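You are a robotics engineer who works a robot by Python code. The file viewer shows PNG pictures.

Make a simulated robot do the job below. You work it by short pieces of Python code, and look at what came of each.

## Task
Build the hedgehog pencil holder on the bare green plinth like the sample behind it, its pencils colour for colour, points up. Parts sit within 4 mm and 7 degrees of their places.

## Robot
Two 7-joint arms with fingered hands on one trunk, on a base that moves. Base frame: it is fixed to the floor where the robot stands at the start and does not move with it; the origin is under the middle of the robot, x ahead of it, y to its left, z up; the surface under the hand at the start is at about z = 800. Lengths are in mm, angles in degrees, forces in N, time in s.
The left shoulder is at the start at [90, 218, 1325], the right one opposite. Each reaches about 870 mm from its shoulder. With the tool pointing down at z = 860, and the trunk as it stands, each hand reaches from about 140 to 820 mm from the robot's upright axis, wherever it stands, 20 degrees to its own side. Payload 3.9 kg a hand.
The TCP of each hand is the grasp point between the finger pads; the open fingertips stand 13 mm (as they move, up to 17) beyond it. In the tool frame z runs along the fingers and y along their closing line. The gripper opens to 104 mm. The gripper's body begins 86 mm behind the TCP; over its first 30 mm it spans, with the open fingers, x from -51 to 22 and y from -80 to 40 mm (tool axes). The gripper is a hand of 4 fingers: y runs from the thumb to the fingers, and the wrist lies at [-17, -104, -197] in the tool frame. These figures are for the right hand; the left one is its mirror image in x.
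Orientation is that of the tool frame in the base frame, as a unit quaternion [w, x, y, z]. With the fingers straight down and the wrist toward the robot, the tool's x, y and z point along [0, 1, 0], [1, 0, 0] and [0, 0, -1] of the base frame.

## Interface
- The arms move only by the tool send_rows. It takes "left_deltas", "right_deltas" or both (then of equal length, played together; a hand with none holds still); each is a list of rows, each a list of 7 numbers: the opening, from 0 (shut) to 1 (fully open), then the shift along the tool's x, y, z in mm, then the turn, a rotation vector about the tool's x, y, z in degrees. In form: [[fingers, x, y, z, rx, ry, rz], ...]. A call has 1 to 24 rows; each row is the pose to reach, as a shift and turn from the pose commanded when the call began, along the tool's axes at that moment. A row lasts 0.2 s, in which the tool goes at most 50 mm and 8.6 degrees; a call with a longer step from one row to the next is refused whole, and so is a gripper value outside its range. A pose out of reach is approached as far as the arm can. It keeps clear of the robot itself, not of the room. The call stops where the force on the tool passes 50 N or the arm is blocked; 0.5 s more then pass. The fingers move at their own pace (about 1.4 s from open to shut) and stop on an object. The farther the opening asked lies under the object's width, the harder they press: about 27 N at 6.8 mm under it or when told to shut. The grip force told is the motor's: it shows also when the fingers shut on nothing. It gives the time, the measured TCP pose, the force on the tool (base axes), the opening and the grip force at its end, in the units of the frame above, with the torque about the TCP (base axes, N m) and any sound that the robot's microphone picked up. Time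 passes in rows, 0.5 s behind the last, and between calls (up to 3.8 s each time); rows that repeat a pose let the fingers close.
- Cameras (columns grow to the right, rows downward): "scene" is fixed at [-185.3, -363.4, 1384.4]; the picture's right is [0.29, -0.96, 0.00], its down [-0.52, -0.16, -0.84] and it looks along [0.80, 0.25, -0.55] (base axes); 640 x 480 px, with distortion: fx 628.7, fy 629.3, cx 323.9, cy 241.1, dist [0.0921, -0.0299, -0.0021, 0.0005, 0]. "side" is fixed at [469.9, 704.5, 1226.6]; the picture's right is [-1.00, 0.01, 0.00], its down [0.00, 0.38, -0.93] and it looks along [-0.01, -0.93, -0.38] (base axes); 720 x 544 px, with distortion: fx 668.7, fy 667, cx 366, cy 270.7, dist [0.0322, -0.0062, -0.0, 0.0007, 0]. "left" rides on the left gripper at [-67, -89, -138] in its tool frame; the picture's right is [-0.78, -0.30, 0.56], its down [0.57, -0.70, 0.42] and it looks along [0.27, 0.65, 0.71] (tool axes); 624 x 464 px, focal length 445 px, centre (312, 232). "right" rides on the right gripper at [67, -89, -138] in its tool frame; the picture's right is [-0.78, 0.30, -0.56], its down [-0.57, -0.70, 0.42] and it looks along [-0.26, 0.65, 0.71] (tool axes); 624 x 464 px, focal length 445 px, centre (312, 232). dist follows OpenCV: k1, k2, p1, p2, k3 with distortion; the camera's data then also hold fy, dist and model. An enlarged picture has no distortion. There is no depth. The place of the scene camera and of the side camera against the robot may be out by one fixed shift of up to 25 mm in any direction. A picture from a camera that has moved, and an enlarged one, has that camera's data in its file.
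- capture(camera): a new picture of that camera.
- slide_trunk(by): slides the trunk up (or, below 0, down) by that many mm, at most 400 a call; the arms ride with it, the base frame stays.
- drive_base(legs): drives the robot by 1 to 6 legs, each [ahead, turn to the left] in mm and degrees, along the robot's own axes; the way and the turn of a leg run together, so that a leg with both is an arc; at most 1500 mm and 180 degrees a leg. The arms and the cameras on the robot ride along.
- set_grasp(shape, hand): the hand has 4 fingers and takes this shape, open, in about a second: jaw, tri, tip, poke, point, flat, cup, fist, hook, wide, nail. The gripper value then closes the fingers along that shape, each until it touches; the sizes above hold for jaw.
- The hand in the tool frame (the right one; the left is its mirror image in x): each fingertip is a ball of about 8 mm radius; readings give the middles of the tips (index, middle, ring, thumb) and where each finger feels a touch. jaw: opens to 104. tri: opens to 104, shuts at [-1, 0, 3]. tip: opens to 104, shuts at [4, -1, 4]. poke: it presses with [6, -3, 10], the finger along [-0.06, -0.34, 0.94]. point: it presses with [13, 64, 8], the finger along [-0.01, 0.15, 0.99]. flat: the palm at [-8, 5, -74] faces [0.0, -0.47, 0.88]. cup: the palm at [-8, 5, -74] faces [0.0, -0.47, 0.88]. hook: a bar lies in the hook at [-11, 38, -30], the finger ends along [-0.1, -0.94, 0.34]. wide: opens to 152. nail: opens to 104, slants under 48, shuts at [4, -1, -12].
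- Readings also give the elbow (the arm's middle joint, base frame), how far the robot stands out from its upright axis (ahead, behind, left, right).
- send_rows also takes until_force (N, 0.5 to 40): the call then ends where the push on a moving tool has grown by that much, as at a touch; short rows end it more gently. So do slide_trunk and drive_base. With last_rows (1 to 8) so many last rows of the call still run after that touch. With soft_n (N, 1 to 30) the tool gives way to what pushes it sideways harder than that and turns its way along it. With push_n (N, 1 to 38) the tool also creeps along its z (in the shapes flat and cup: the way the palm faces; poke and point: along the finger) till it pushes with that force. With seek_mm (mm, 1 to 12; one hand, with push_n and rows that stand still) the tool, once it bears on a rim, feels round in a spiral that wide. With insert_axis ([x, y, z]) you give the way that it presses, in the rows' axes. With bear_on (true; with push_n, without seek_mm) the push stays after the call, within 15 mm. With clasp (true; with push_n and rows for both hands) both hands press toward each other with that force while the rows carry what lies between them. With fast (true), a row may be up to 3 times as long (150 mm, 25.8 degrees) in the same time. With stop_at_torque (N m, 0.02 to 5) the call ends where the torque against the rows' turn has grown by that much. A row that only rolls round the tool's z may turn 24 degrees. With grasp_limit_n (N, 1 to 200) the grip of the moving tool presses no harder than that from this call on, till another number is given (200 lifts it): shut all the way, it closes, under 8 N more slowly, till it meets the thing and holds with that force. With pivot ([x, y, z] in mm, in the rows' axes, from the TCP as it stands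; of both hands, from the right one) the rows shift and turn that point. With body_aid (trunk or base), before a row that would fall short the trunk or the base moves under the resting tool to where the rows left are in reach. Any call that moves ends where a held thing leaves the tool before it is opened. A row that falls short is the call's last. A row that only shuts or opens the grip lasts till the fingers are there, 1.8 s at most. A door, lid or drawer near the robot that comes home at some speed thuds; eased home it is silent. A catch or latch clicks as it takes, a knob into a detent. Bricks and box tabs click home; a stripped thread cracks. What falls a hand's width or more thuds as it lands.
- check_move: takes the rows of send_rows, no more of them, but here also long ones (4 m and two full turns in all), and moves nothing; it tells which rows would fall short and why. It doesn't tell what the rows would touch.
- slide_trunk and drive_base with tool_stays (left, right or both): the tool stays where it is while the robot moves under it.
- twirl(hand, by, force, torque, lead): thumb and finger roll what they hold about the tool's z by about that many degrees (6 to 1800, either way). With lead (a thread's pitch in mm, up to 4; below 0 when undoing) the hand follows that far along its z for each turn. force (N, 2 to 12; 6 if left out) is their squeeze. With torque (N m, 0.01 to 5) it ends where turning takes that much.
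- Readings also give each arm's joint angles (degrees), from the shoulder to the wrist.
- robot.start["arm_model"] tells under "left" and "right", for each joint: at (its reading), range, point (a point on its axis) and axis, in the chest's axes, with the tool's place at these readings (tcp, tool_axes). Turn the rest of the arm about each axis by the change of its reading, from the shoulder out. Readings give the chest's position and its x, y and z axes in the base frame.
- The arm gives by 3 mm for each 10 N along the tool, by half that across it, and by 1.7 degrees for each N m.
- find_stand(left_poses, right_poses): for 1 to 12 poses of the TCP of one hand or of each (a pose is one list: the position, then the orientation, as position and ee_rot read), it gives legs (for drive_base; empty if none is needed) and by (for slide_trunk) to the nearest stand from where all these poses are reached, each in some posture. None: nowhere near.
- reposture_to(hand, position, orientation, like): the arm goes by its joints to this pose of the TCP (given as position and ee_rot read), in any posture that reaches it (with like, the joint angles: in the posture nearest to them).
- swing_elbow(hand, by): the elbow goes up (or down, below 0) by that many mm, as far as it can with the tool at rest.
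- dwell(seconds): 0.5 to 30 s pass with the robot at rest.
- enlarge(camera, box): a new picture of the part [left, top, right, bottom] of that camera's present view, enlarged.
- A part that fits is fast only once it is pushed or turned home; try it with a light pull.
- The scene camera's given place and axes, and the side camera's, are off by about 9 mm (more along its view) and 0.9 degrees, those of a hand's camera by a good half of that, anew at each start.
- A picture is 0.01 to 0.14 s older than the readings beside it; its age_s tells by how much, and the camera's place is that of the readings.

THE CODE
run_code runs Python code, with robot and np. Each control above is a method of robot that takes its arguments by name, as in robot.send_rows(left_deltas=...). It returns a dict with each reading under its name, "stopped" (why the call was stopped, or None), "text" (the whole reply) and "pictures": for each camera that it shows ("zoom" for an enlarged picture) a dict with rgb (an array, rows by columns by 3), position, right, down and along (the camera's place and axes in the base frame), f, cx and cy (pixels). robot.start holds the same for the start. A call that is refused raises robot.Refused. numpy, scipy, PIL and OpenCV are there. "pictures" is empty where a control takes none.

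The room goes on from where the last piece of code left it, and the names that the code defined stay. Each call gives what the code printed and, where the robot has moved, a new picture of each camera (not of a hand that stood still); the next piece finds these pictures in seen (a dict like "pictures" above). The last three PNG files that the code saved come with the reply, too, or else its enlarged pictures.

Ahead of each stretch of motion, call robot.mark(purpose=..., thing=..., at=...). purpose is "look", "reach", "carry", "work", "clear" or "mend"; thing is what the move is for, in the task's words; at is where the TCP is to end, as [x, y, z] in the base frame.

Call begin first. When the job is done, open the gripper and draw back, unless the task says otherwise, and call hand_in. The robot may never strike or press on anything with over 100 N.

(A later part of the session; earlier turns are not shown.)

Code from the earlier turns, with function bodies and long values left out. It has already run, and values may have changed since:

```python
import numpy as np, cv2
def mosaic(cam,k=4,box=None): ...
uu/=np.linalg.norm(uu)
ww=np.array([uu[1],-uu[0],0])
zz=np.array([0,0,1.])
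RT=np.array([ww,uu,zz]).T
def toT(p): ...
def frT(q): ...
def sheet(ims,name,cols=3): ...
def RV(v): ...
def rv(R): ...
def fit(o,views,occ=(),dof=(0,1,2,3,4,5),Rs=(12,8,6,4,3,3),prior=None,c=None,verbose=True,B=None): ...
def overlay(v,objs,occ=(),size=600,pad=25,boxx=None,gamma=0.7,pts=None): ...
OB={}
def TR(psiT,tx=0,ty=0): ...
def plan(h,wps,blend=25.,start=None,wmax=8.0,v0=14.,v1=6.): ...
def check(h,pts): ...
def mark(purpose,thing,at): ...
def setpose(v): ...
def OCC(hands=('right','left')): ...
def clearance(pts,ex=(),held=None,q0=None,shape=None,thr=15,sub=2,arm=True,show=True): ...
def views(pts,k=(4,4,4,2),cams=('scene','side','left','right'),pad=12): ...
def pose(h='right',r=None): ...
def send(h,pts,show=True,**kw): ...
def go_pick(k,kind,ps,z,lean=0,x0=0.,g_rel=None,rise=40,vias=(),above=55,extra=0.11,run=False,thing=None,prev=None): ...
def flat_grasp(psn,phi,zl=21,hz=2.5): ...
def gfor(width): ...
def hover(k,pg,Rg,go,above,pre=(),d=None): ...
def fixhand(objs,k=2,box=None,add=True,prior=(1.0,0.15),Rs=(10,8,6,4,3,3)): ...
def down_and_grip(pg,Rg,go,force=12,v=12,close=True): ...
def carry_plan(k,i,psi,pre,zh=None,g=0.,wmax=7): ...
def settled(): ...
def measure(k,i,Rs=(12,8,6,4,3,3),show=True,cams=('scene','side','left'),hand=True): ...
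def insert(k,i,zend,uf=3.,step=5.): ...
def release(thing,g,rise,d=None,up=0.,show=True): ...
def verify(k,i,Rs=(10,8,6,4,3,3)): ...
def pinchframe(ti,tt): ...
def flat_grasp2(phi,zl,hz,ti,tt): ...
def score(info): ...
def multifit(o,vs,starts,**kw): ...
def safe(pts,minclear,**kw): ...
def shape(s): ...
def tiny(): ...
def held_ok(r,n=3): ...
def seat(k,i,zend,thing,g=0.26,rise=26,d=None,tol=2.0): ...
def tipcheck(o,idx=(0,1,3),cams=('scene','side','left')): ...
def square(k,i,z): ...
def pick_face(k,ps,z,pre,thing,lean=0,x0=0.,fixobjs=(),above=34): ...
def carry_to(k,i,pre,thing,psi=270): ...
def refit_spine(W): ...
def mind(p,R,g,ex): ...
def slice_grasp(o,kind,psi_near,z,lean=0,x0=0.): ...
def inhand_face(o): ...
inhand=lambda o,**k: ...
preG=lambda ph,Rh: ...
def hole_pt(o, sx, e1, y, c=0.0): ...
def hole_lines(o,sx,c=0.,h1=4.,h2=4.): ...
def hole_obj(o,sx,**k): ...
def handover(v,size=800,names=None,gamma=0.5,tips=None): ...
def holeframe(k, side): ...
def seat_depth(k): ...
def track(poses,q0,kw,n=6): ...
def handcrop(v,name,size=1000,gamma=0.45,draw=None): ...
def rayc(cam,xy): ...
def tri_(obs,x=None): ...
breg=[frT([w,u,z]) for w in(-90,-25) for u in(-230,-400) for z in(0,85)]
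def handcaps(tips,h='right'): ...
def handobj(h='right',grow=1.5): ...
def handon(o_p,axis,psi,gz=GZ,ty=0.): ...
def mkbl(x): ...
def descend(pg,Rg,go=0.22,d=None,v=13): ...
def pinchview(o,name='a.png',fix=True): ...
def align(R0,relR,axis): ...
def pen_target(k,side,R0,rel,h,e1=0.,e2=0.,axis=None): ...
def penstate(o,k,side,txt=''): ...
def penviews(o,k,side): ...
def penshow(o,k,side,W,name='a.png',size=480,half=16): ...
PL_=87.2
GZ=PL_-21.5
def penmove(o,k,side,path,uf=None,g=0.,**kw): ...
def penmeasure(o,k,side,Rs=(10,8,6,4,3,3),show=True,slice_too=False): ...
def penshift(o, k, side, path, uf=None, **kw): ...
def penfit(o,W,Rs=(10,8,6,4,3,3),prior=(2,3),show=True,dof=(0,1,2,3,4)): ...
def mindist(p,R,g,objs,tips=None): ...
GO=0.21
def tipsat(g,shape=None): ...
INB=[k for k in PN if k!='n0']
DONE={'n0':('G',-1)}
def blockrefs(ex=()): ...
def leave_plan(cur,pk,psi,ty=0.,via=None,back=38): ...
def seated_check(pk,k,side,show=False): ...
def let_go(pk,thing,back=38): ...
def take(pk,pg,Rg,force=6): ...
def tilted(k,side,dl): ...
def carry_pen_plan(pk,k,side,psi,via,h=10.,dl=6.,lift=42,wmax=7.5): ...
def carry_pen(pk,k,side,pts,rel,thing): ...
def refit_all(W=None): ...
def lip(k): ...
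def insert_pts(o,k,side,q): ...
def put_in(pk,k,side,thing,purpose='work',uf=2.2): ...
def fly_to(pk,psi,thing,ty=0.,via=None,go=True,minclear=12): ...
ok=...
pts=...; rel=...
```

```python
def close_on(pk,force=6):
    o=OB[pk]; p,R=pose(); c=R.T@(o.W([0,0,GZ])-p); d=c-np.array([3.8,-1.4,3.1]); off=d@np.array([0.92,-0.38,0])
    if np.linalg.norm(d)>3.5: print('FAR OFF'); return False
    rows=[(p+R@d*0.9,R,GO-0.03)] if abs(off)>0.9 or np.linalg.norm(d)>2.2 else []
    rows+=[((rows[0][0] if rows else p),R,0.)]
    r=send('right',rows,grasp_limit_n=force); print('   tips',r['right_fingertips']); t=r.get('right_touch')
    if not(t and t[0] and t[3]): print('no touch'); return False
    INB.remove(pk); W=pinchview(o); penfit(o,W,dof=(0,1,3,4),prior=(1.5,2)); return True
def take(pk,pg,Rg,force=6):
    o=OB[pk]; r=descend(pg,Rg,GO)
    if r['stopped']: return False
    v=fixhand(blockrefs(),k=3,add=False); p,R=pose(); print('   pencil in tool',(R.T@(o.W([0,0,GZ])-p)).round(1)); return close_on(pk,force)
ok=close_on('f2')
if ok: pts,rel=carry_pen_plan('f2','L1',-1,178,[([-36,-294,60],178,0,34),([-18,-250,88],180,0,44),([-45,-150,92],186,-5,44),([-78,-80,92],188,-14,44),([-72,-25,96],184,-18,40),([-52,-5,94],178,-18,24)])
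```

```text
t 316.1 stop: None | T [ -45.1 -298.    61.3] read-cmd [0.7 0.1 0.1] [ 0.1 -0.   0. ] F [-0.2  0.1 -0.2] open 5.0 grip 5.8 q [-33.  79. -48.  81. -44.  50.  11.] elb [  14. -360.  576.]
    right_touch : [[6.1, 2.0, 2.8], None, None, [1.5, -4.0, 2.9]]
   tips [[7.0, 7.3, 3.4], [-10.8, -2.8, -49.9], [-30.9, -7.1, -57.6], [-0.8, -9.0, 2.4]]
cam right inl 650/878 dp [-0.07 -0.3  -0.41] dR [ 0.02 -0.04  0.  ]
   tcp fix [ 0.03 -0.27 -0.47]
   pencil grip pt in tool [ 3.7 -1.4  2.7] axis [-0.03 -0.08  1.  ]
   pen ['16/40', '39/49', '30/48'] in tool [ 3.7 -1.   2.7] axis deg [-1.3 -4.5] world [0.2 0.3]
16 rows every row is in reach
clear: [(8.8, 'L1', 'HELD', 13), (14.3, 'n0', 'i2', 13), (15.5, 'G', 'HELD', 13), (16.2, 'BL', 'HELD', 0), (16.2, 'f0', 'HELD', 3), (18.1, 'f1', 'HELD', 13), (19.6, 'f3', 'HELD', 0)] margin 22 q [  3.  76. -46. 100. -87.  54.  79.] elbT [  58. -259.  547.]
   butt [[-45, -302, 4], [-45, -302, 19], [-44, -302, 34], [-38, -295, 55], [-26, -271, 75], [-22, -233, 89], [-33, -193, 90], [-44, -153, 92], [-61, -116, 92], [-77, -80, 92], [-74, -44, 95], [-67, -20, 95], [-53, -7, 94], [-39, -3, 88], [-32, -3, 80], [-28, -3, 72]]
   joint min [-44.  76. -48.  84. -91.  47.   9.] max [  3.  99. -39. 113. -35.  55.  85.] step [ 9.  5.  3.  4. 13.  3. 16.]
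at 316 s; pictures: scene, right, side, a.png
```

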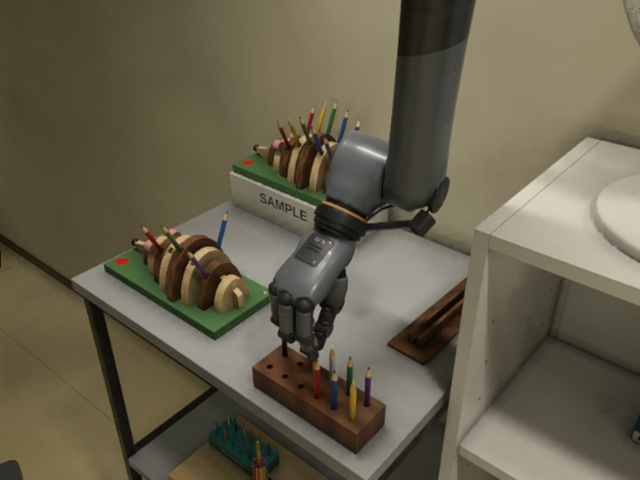

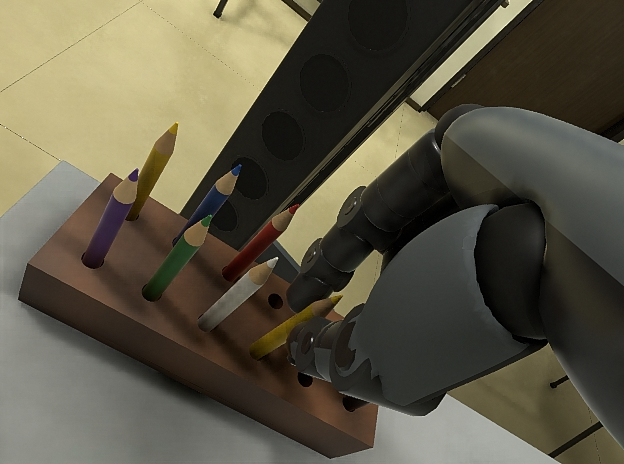

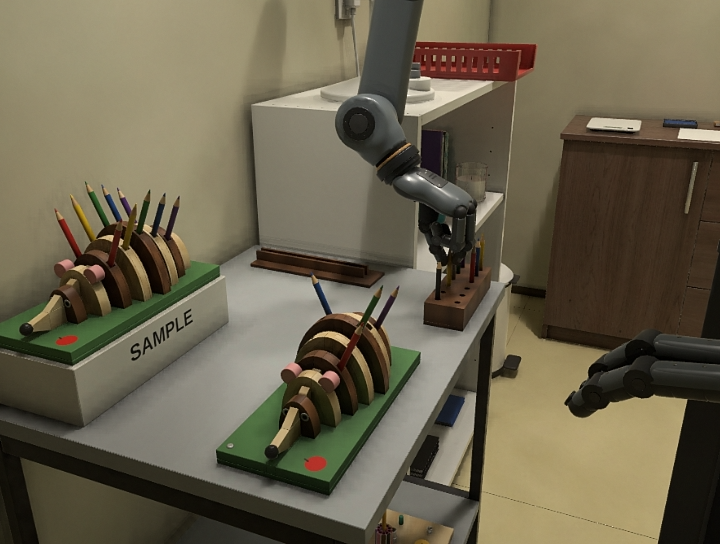

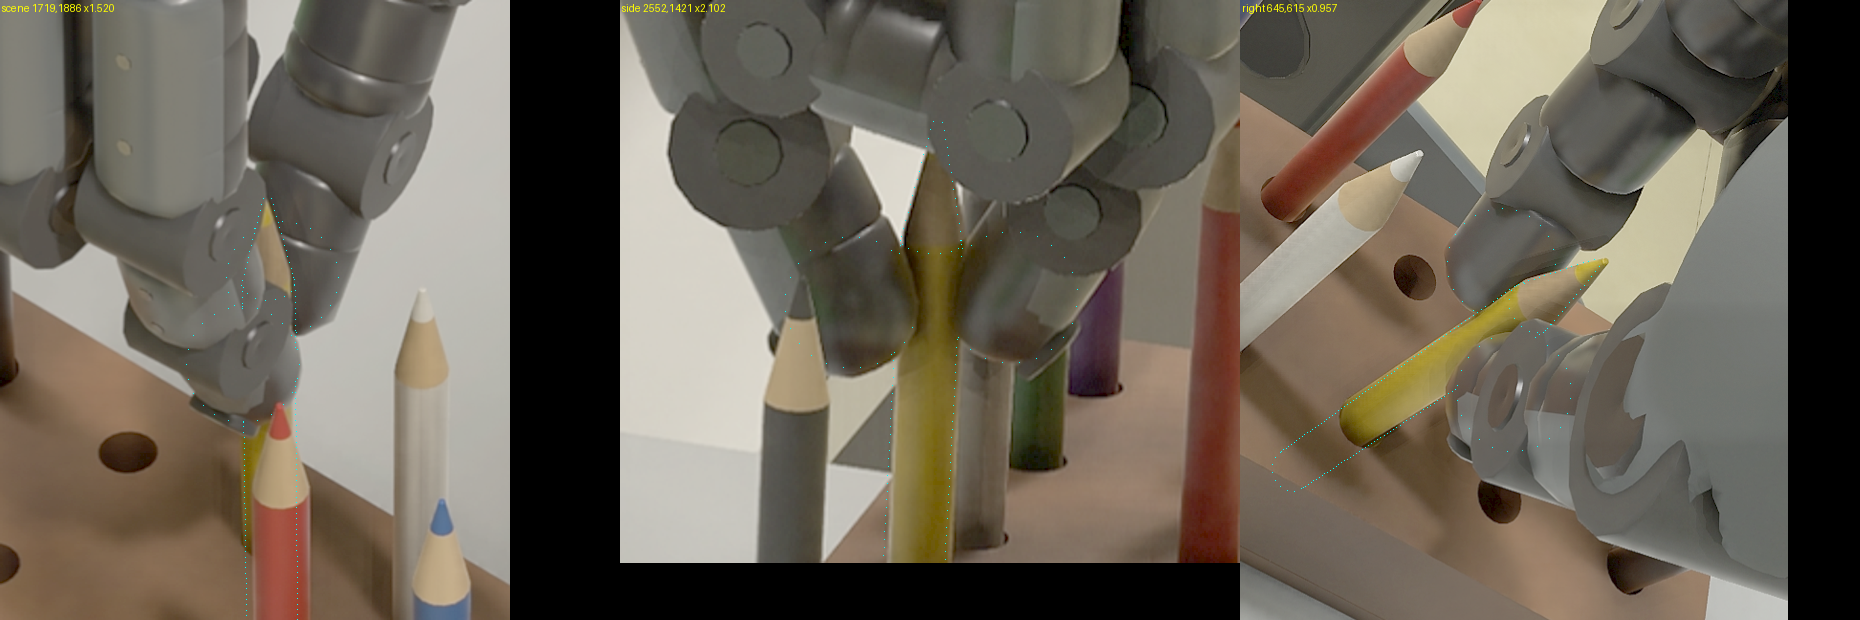

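```python
W_,q,a=carry_pen('f2','L1',-1,pts,rel,'yellow pencil')
```

```text
t 319.8 stop: None | T [-49.5   1.4 137. ] read-cmd [-0.1  0.2 -0.3] [ 0.  -0.2 -0.2] F [-0.1  0.2 -0.7] open 4.5 grip 5.8 q [  3.  76. -46. 100. -87.  54.  79.] elb [  58. -262.  549.]
    right_touch : [[4.7, 1.7, 3.1], None, None, [3.7, -4.0, 2.8]]
   tips [[7.0, 6.7, 4.6], [-11.0, -2.4, -56.6], [-30.1, -5.3, -64.4], [0.0, -9.5, 1.7]]
cam right inl 887/1460 dp [-0.59 -0.35  1.51] dR [ 0.04 -0.1  -0.09]
   tcp fix [-0.2 -0.2  1.5]
   hole moved [ 0.02 -0.06  0.02]
   pen ['83/103', '38/65', '50/85', '61/92'] in tool [ 4.  -0.9  2. ] axis deg [-1.4 -6. ] world [-19.1   0.1]
    butt in hole frame (out, side, up) [-1.12  0.23 11.91] tilt [-4.45 -0.03]
at 320 s; pictures: scene, right, side, a.png
```

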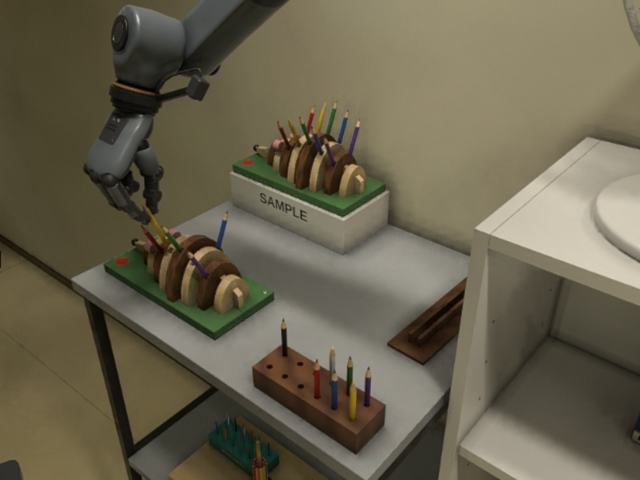

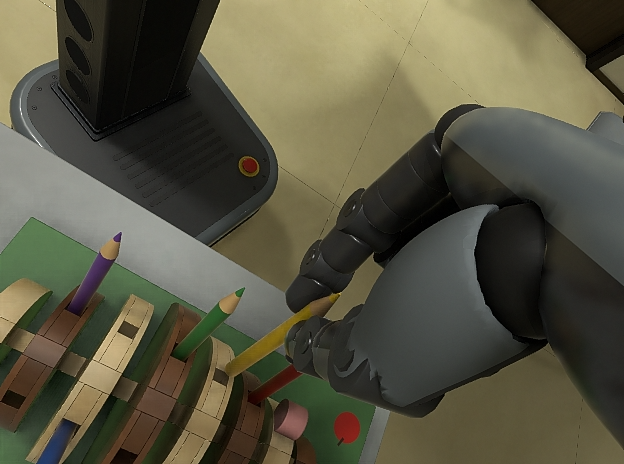

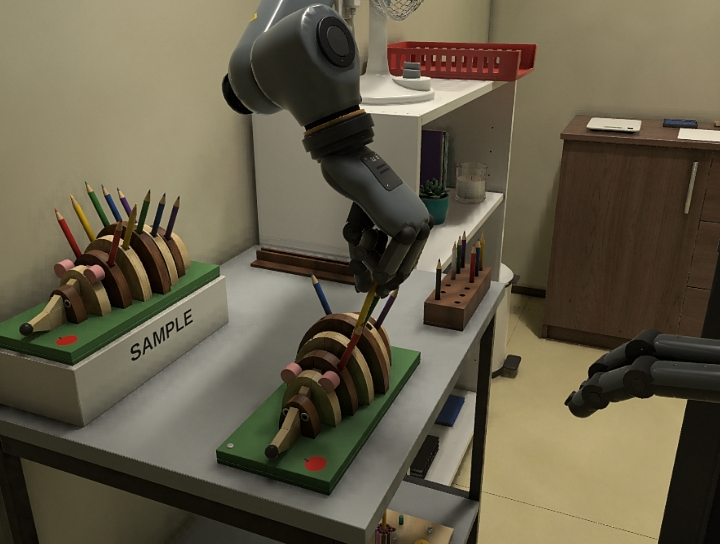

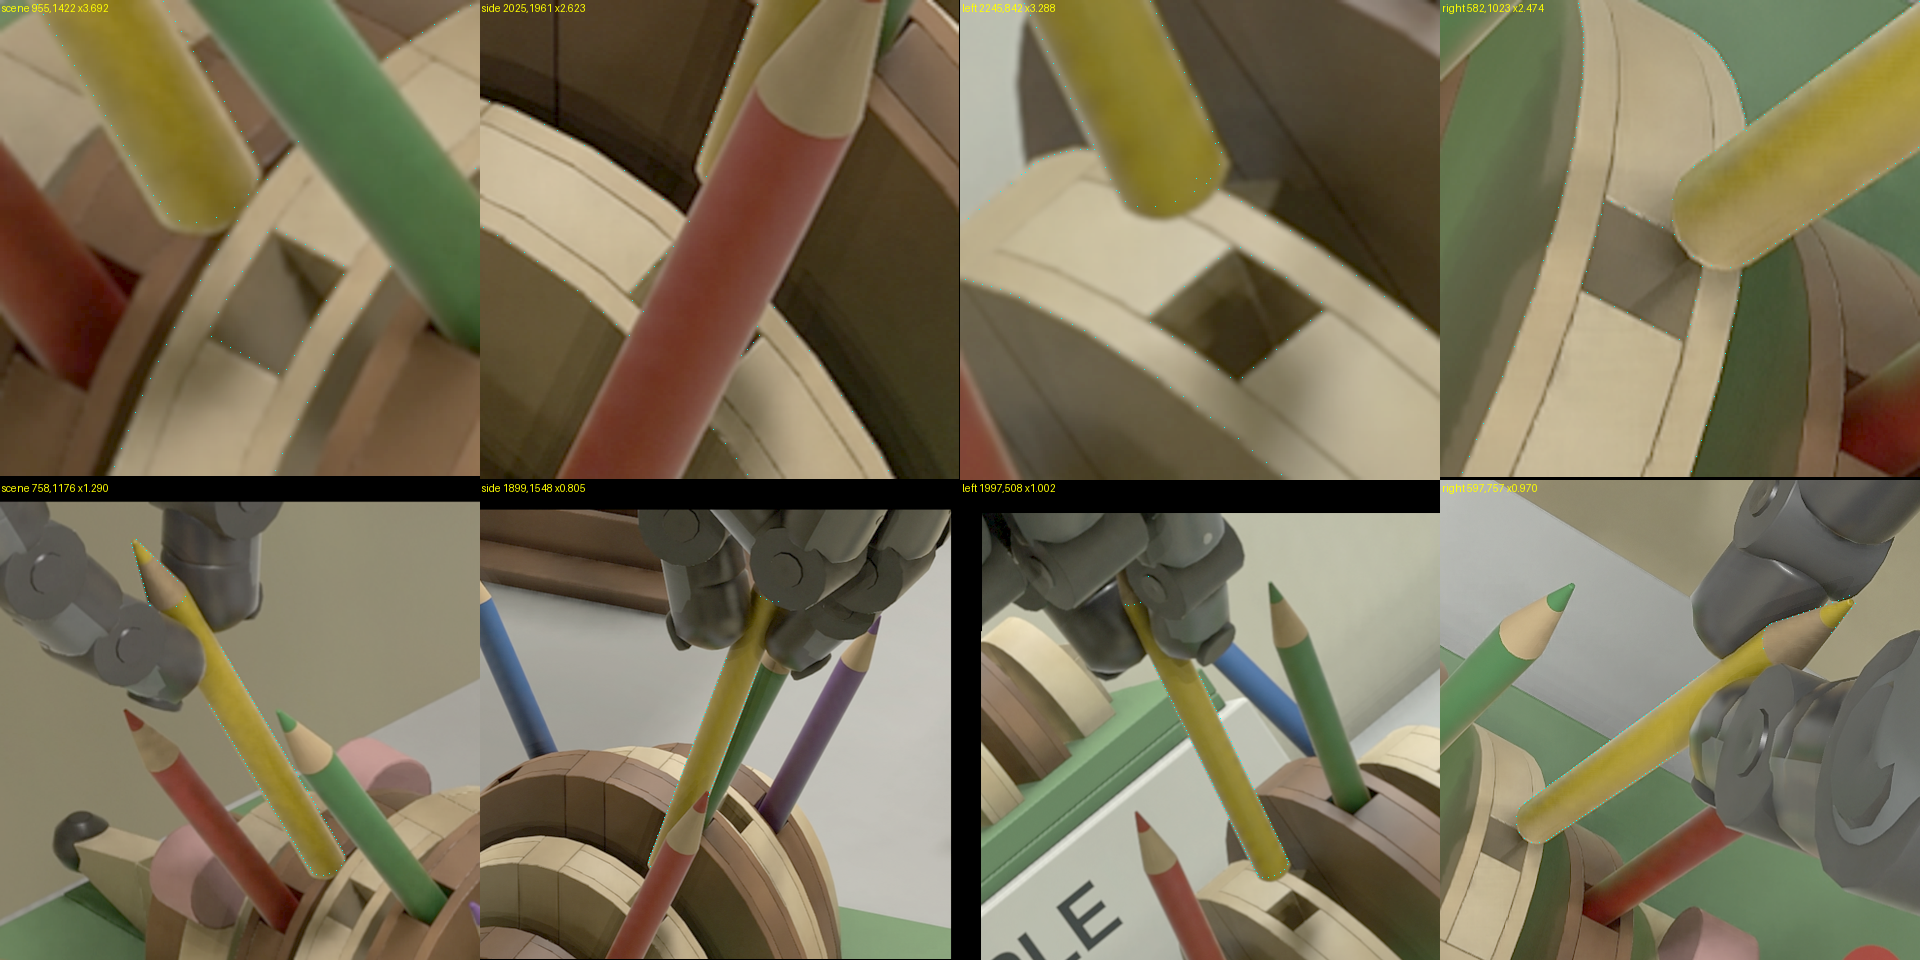

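```python
r,W_,q,a=put_in('f2','L1',-1,'yellow pencil')
```

```text
clear: [] 
t 323.1 stop: None | T [-40.1   1.4 101.2] read-cmd [ 1.6  0.1 -0.6] [ 0.1 -0.   0. ] F [-1.  -0.7  1.7] open 4.5 grip 6.3 q [  5.  72. -49.  95. -94.  51.  82.] elb [  55. -251.  524.]
    right_touch : [[5.0, 1.9, 2.6], None, None, [3.6, -3.8, 2.8]]
   expected butt in hole frame (out, side, up) [ -0.11  -0.02 -26.26] tilt [0.   0.01]
cam right inl 948/1538 dp [ 0.61  0.1  -0.07] dR [ 0.12  0.14 -0.03]
   tcp fix [0.3 0.5 0.2]
   hole moved [-0.03 -0.   -0.03]
   pen ['42/58', '6/24', '27/35', '32/49'] in tool [ 3.8 -0.6  2.2] axis deg [-1.3 -5.7] world [-22.8   0.1]
    butt in hole frame (out, side, up) [  0.27  -0.58 -26.39] tilt [-0.41 -0.09]
at 323 s; pictures: scene, right, side, a.png
```

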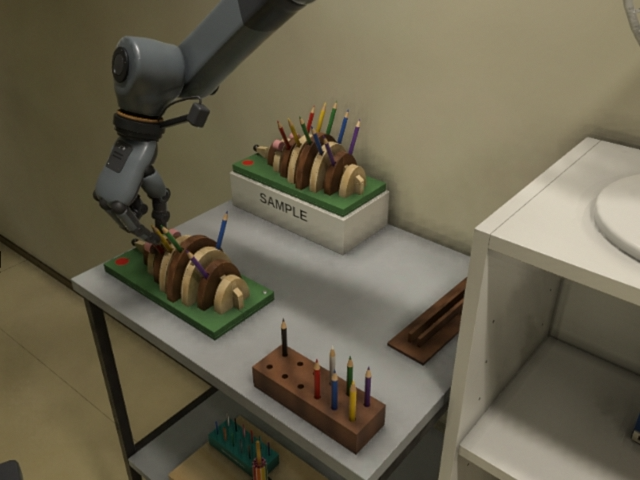

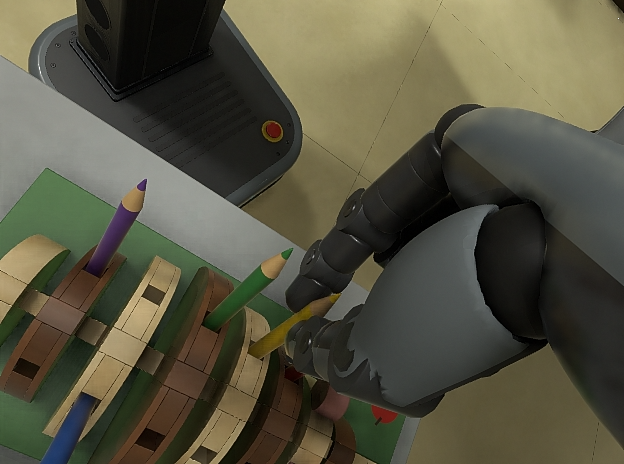

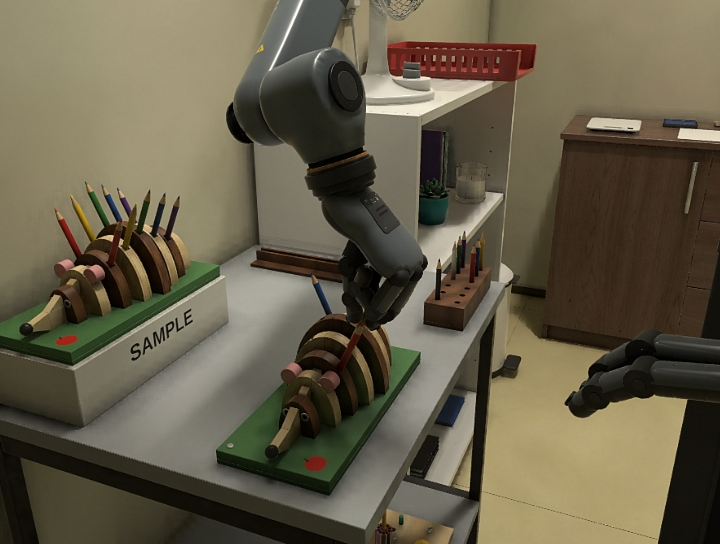

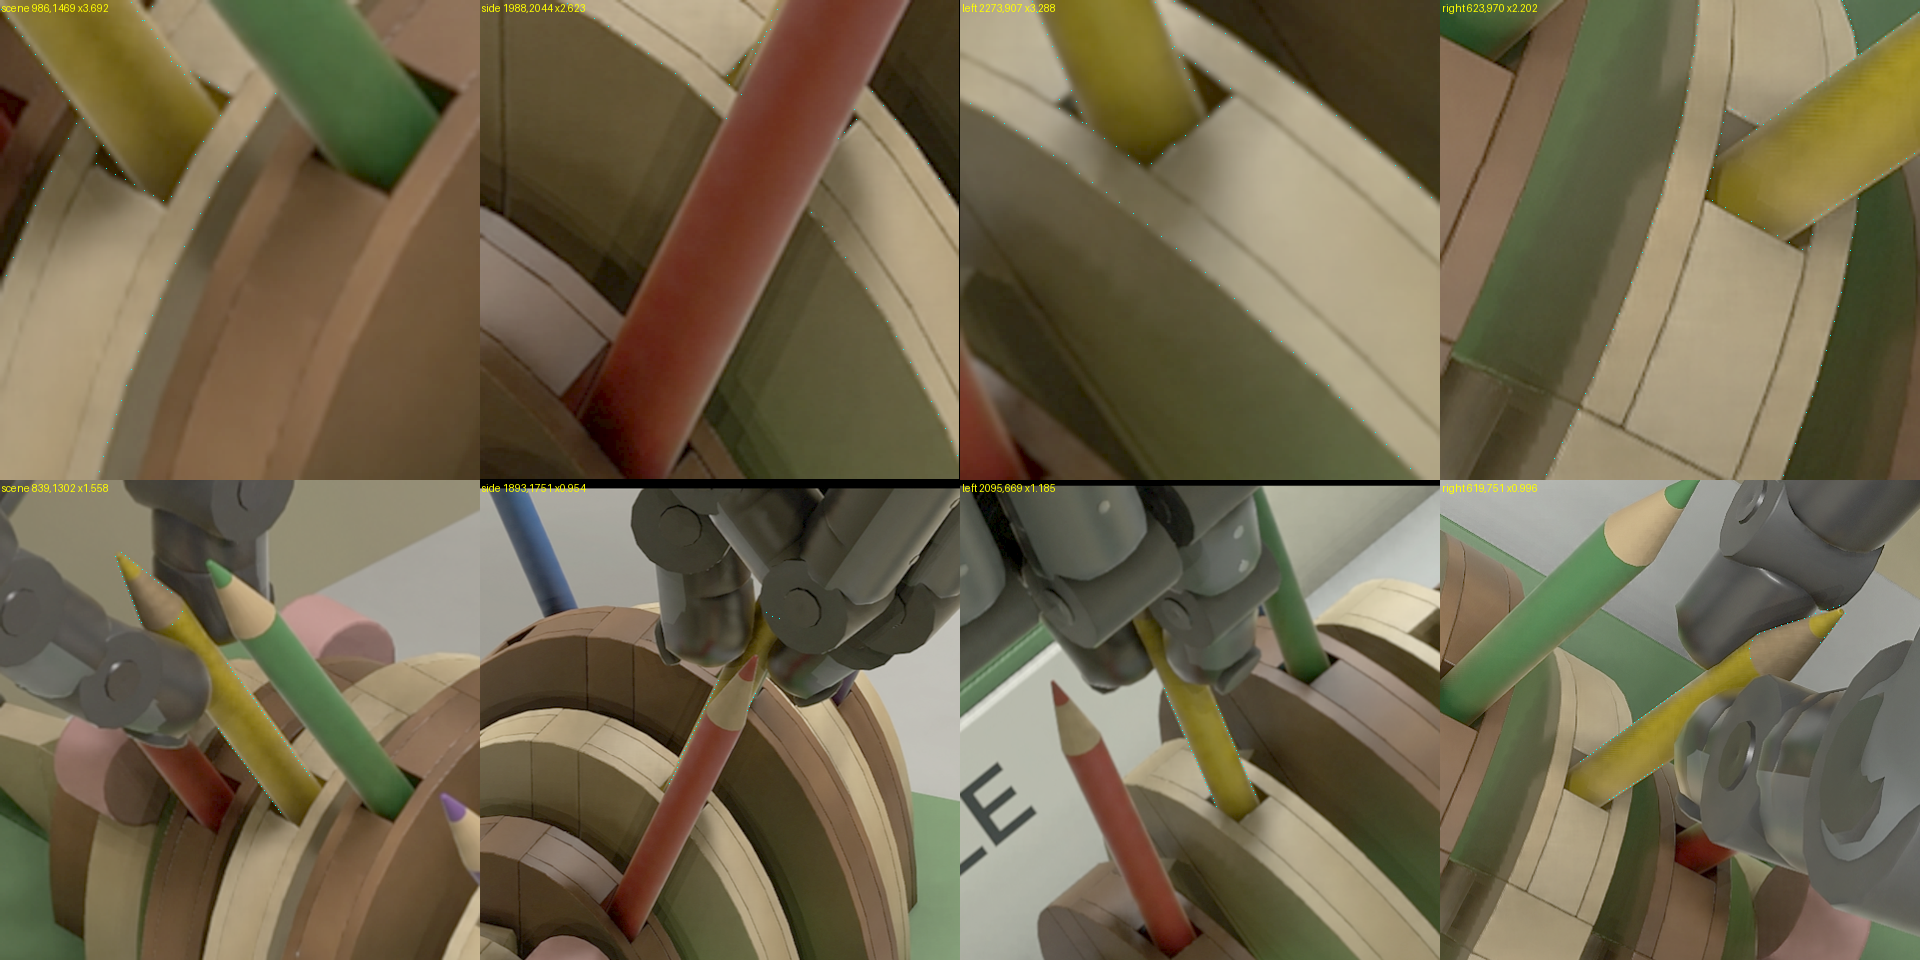

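```python
DONE['f2']=('L1',-1); ok=False
if let_go('f2','yellow pencil',back=50):
    G_next=fly_to('n3',214,'red pencil',via=lambda p,R,pg,Rg:[(frT([-62,-16,164]),R@RV(0.1*rv(R.T@Rg)),GO,30),(frT([-62,-70,164]),R@RV(0.35*rv(R.T@Rg)),GO)])
    ok=G_next is not None and take('n3',*G_next)
if ok: pts,rel=carry_pen_plan('n3','D2',1,330,[([-70,-310,62],218,0,34),([-56,-268,98],235,3,44),([35,-140,92],280,10,44),([72,-50,86],312,16,44),([58,10,82],328,18,32)],wmax=8.2)
```

```text
t 325.4 stop: None | T [-60.1   1.7 146.9] read-cmd [-0.1 -1.2 -1.6] [-0.  -0.2  0. ] F [ 0.1 -0.6  0.6] open 21.3 grip 0.1 q [  5.  78. -47. 106. -94.  53.  89.] elb [  59. -256.  553.]
   f2 ['73/93', '56/79', '72/93'] depth wanted 26.0: butt in hole frame (out, side, up) [  0.82  -0.36 -26.22] tilt [-0.23 -0.07]
12 rows every row is in reach
clear: [(17.5, 'n3', 't2', 11), (17.9, 'n4', 'i2', 11), (18.2, 'f3', 't2', 11)] margin 34 q [-27.  90. -55.  99. -75.  47.  16.] elbT [  40. -333.  617.]
t 328.2 stop: None | T [ -74.7 -325.8  101.1] read-cmd [ 0.9 -1.5 -0.3] [-0.   0.1  0. ] F [ 0.5 -0.8  0.2] open 21.3 grip 0.0 q [-27.  90. -56.  98. -74.  47.  15.] elb [  41. -333.  618.]
cam right inl 623/785 dp [ 0.61 -1.05 -0.16] dR [ 0.12  0.02 -0.01]
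   tcp fix [ 0.56 -0.77 -0.12]
   tips [[8.5, 17.3, 4.7], [-10.4, -3.9, -45.8], [-29.1, -7.1, -53.4], [-0.7, -20.1, 2.6]] to go [ -0.9   1.3 -39.8]
clear: [(5.6, 'f3', 'thub2', 1), (6.7, 'n4', 'i2', 1), (6.8, 'n3', 'i2', 1)] 
t 330.2 stop: None | T [ -75.1 -325.2   61.1] read-cmd [-0.4  0.9 -0.2] [-0.5 -0.2  0.2] F [0.4 0.2 0.2] open 21.3 grip 0.0 q [-23.  82. -57.  90. -78.  50.  16.] elb [  33. -340.  577.]
cam right inl 592/754 dp [-0.58  1.26  0.8 ] dR [-0.29 -0.29 -0.05]
   tcp fix [0.07 0.7  0.24]
   pencil in tool [ 4.4 -0.6  3.4]
t 331.7 stop: None | T [ -75.  -324.5   61.4] read-cmd [-0.7 -0.2 -0.1] [-0.2  0.1  0.2] F [-0.2  0.1  0.1] open 0.0 grip 5.7 q [-23.  82. -57.  90. -78.  50.  16.] elb [  30. -338.  575.]
    right_touch : [[5.1, -3.1, 4.1], None, None, [1.0, -8.1, 2.9]]
   tips [[7.3, 2.5, 4.1], [-11.1, -2.0, -50.9], [-29.7, -7.0, -58.9], [-2.6, -12.5, 2.5]]
cam right inl 557/690 dp [-0.17 -0.41  0.29] dR [-0.02 -0.02  0.01]
   tcp fix [-0.13 -0.47  0.25]
   pencil grip pt in tool [ 4.1 -0.9  3.6] axis [-0.04 -0.08  1.  ]
   pen ['19/21', '29/53', '9/24'] in tool [ 3.5 -2.3  3.5] axis deg [-1.9 -4.7] world [-0.4 -0.1]
23 rows every row is in reach
clear: [(9.0, 'D2', 'HELD', 20), (14.9, 'L1', 'HELD', 20), (15.8, 'E', 'HELD', 20), (16.1, 'BL', 'HELD', 0), (18.0, 'f0', 'HELD', 5), (19.9, 'f3', 'HELD', 0), (21.7, 'n4', 'i2', 0)] margin 28 q [  18.   73.  -53.   98. -130.   81.  -49.] elbT [  66. -210.  542.]
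   butt [[-71, -327, 4], [-71, -327, 19], [-71, -325, 34], [-70, -315, 54], [-66, -298, 72], [-60, -279, 88], [-49, -259, 98], [-33, -236, 96], [-18, -214, 95], [-2, -191, 94], [14, -170, 93], [29, -148, 92], [41, -126, 91], [50, -103, 89], [59, -82, 88], [68, -60, 87], [70, -41, 85], [65, -19, 84], [60, 1, 83], [52, 13, 80], [39, 20, 75], [31, 23, 68], [27, 23, 60]]
   joint min [ -27.   73.  -57.   93. -130.   47.  -51.] max [ 18.  98. -49. 111. -75.  87.  20.] step [4. 4. 1. 4. 4. 6. 7.]
at 332 s; pictures: scene, right, side, b.png, c.png, a.png
```

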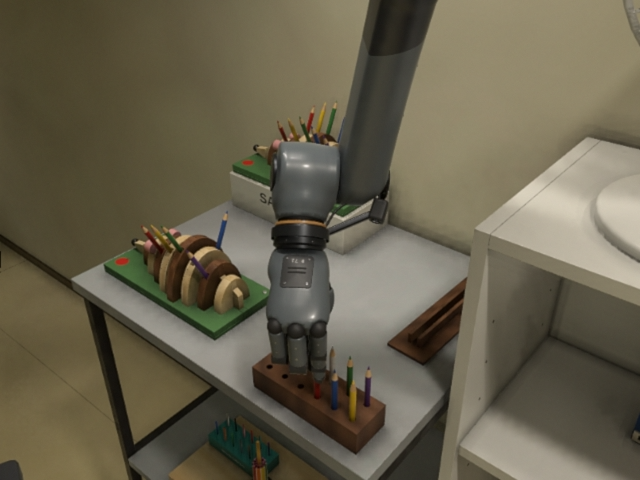

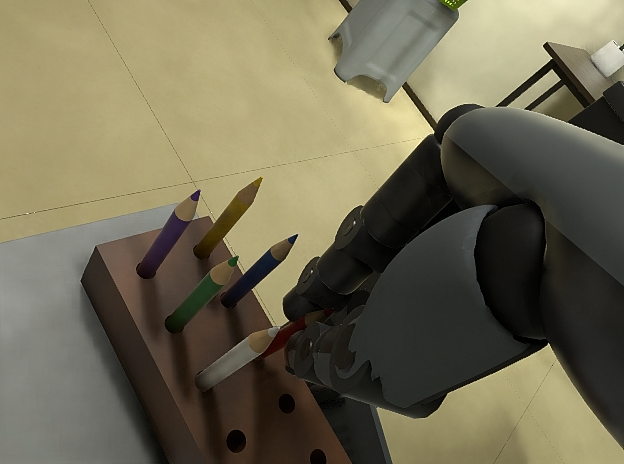

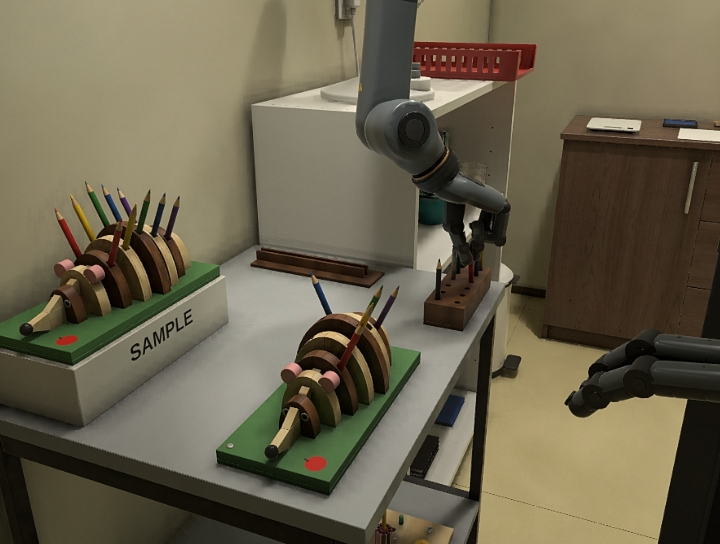

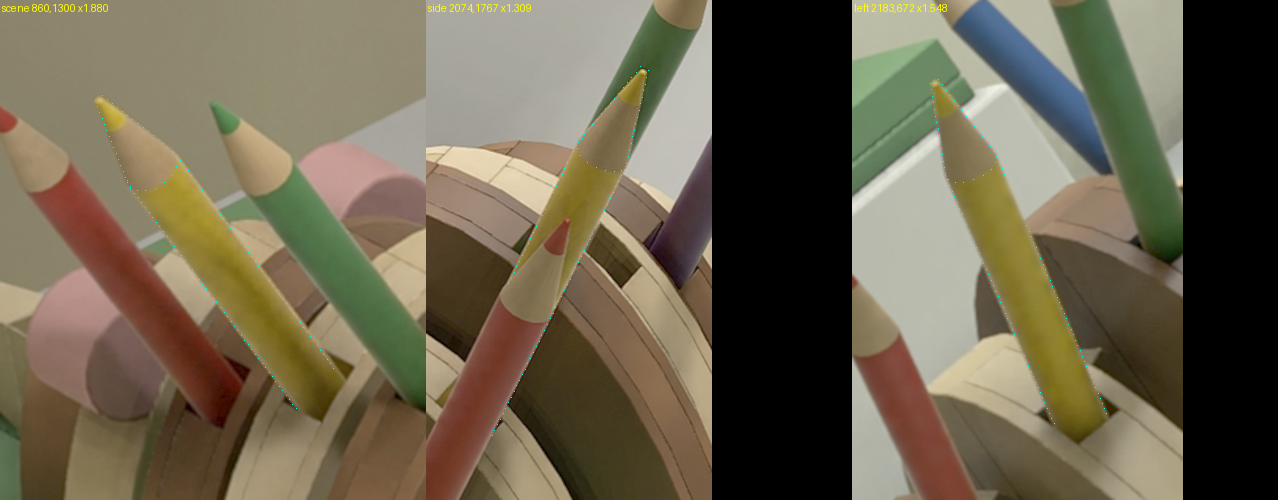

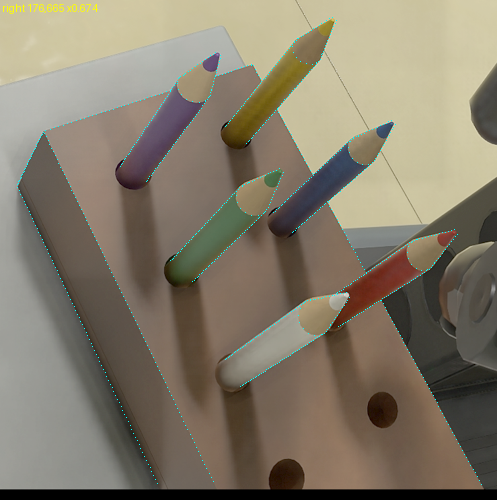

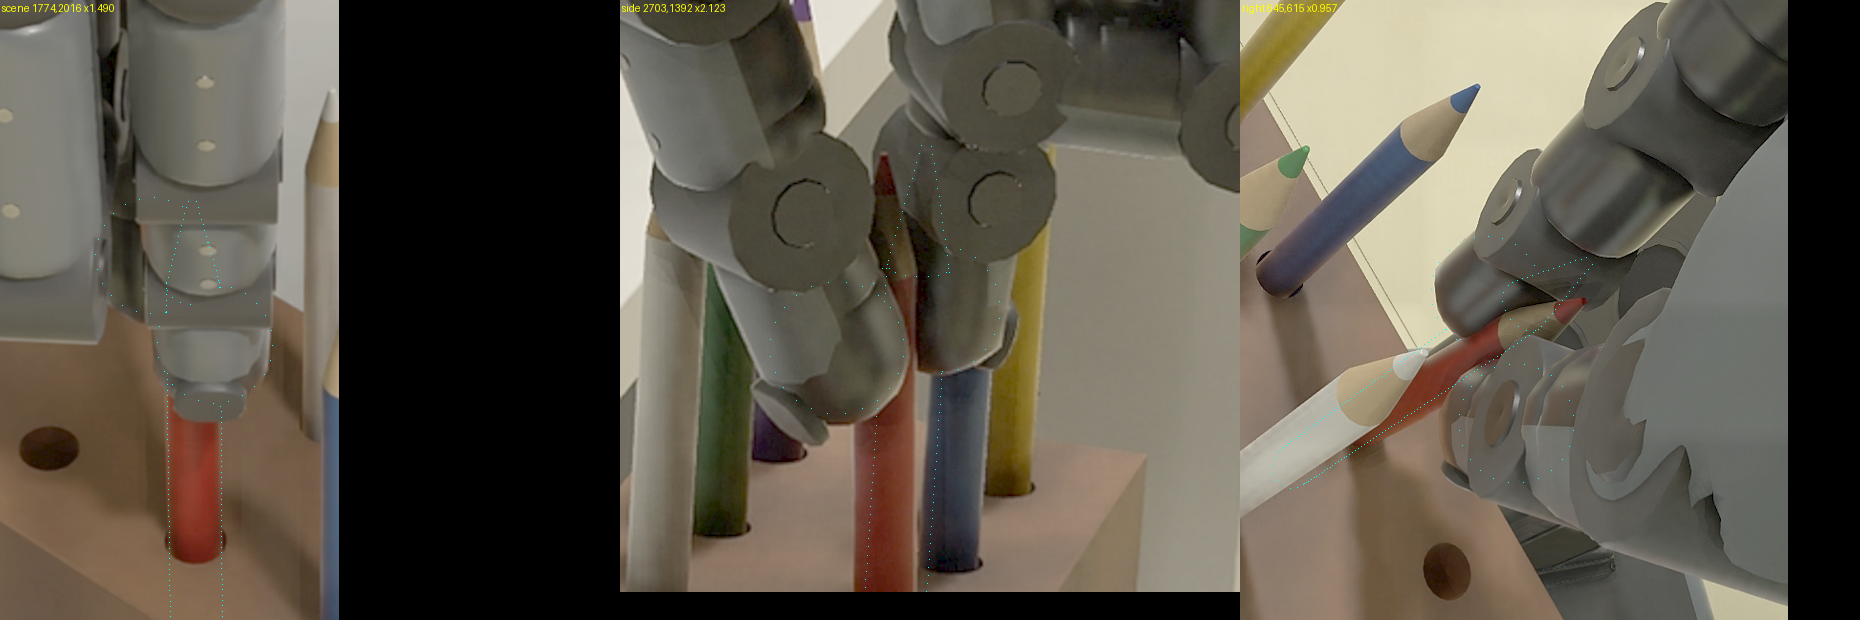

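```python
def penfit2(o,W):
    # several starts: pencil swung about its butt
    p0,R0=o.p.copy(),o.R.copy(); best=None; occ=OCC(); Rt=pose()[1]
    for dx,dy in[(0,0),(0,-2.5),(0,-4.5),(0,2),(-1.5,-3.5),(1.5,-2)]:
        d=Rt@np.array([dx,dy,0.]); c=p0+R0[:,2]*12; o.R=RV(np.degrees(np.cross(R0[:,2],d))/(GZ-12))@R0; o.p=c-o.R[:,2]*12
        inf=fit(o,W.values(),occ,dof=(0,1,3,4),Rs=(8,6,4,3,3),c=[0,0,GZ],prior=(2,2),verbose=False,B=o.R.copy())
        if best is None or score(inf)>best[0]: best=(score(inf),o.p.copy(),o.R.copy())
    o.p,o.R=best[1:]; return penfit(o,W,Rs=(3,3),dof=(0,1,3,4))
o=OB['n3']; o.p=frT([-72.2,-249.95-26.07*3,79.6-PL_]); o.R=RT.copy()
Wb=views(breg,k=(6,6,5,2),cams=('scene','side')); bl=OB['BL']; b0=(bl.p.copy(),bl.R.copy()); fit(bl,Wb.values(),OCC(),Rs=(8,6,4,3,3),prior=(2,2)); print('block moved',((bl.p-b0[0])@RT).round(2),(rv(bl.R@b0[1].T)@RT).round(2)); bl.p,bl.R=b0
Wb['right']=setpose(mosaic('right',3)); penfit2(o,Wb); print(toT(o.p).round(1))
sheet([overlay(v,[o,OB['f3'],OB['n4']],OCC(),640,gamma=0.5,pad=30) for v in Wb.values()],'a.png',3)
```

```text
fit inliers ['391/415', '418/441']
block moved [-0.01 -0.07  0.08] [ 0.12 -0.1   0.05]
   pen ['18/21', '24/45', '14/17'] in tool [ 3.6 -4.6  3.4] axis deg [-1.9 -0.4] world [3.2 2.4]
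[ -73.1 -328.4   -7.6]
at 332 s; pictures: a.png
```

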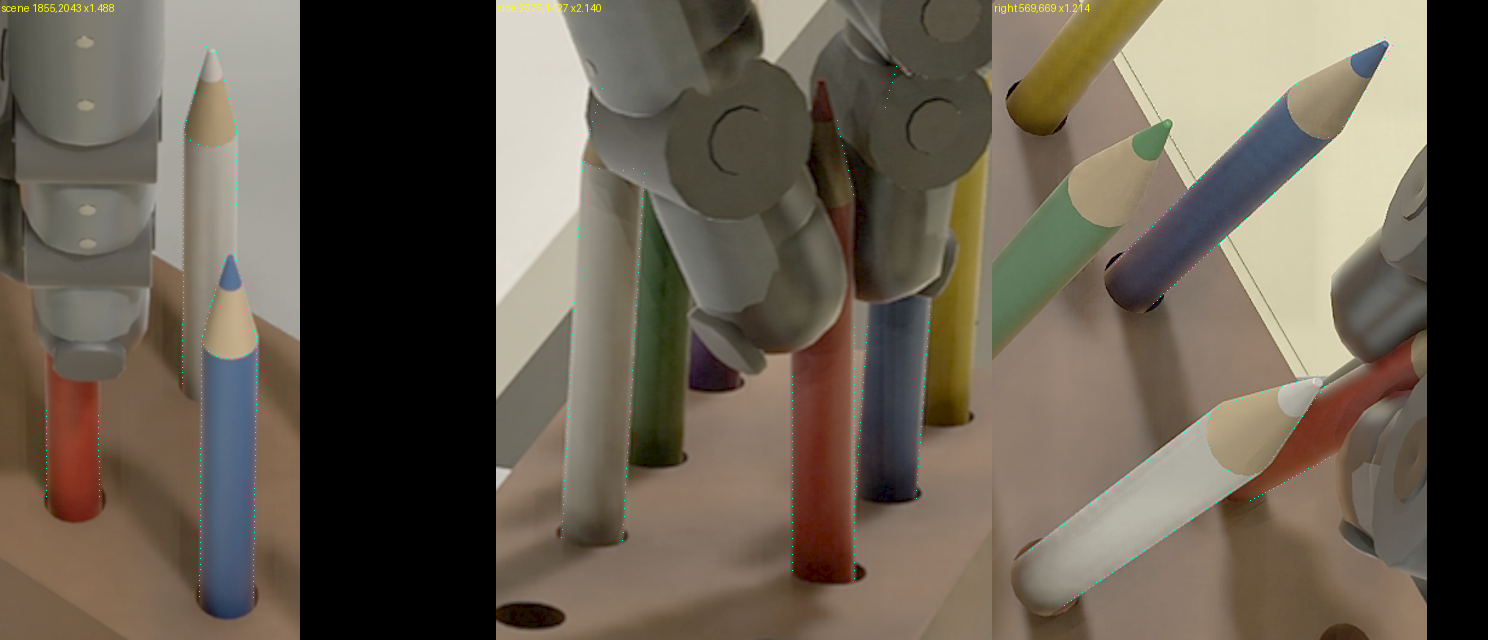

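```python
def close_on(pk,force=6):
    o=OB[pk]; p,R=pose(); c=R.T@(o.W([0,0,GZ])-p); d=c-np.array([3.8,-1.4,3.1]); off=d@np.array([0.92,-0.38,0])
    if np.linalg.norm(d)>3.5: print('FAR OFF'); return False
    rows=[(p+R@d*0.9,R,GO-0.03)] if abs(off)>0.9 or np.linalg.norm(d)>2.2 else []
    rows+=[((rows[0][0] if rows else p),R,0.)]
    r=send('right',rows,grasp_limit_n=force); print('   tips',r['right_fingertips']); t=r.get('right_touch')
    if not(t and t[0] and t[3]): print('no touch'); return False
    INB.remove(pk); v=fixhand(blockrefs(),k=3,add=False); W=views([o.W([0,0,z]) for z in(20,PL_+10)],k=(6,6,4,3),cams=('scene','side'),pad=20); W['right']=v
    penfit2(o,W); sheet([overlay(v,[o],OCC(),500,gamma=0.5,pad=110) for v in W.values()],'a.png',3); return True
pts,rel=carry_pen_plan('n3','D2',1,330,[([-70,-310,62],218,0,34),([-56,-268,98],235,3,44),([35,-140,92],280,10,44),([72,-50,86],312,16,44),([58,10,82],328,18,32)],wmax=8.2)
W_,q,a=carry_pen('n3','D2',1,pts,rel,'red pencil')
```

```text
23 rows every row is in reach
clear: [(9.0, 'D2', 'HELD', 20), (14.9, 'L1', 'HELD', 20), (15.8, 'BL', 'HELD', 0), (15.8, 'E', 'HELD', 20), (18.0, 'f0', 'HELD', 5), (20.3, 'f3', 'HELD', 0), (20.4, 'n4', 'HELD', 0)] margin 30 q [  15.   74.  -50.   97. -127.   77.  -52.] elbT [  65. -221.  546.]
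   butt [[-73, -328, 4], [-73, -328, 19], [-73, -327, 34], [-71, -315, 54], [-66, -298, 72], [-60, -279, 88], [-49, -258, 98], [-33, -236, 96], [-17, -213, 95], [-2, -191, 94], [14, -169, 93], [30, -147, 92], [41, -125, 91], [50, -103, 89], [59, -81, 88], [68, -60, 87], [70, -41, 85], [65, -19, 84], [60, 1, 83], [52, 13, 80], [39, 20, 75], [31, 23, 68], [27, 23, 60]]
   joint min [ -28.   74.  -57.   93. -127.   44.  -54.] max [ 15. 101. -47. 114. -76.  81.  22.] step [4. 5. 2. 6. 4. 6. 8.]
t 336.7 stop: None | T [ 50.7  17.6 125.2] read-cmd [-0.2  0.7 -0.2] [0.  0.2 0.2] F [-0.6 -0.2  0.9] open 0.0 grip 6.4 q [  15.   74.  -51.   96. -126.   76.  -52.] elb [  65. -221.  547.]
    right_touch : [[4.6, -1.7, 3.9], None, None, [1.6, -7.3, 3.0]]
   tips [[7.3, 2.5, 4.1], [-10.7, -2.4, -57.6], [-30.5, -3.9, -65.4], [-2.6, -12.5, 2.5]]
cam right inl 779/1108 dp [-0.61  1.54  1.31] dR [0.1  0.24 0.16]
   tcp fix [-0.9  1.8  1.1]
   hole moved [-0.04 -0.03  0.03]
   pen ['44/93', '79/87', '68/96', '43/79'] in tool [ 3.6 -5.   4.7] axis deg [-1.7 -1.6] world [19.  -0.7]
    butt in hole frame (out, side, up) [-1.98  3.19  9.21] tilt [-4.66 -0.74]
at 337 s; pictures: scene, right, side, a.png
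```

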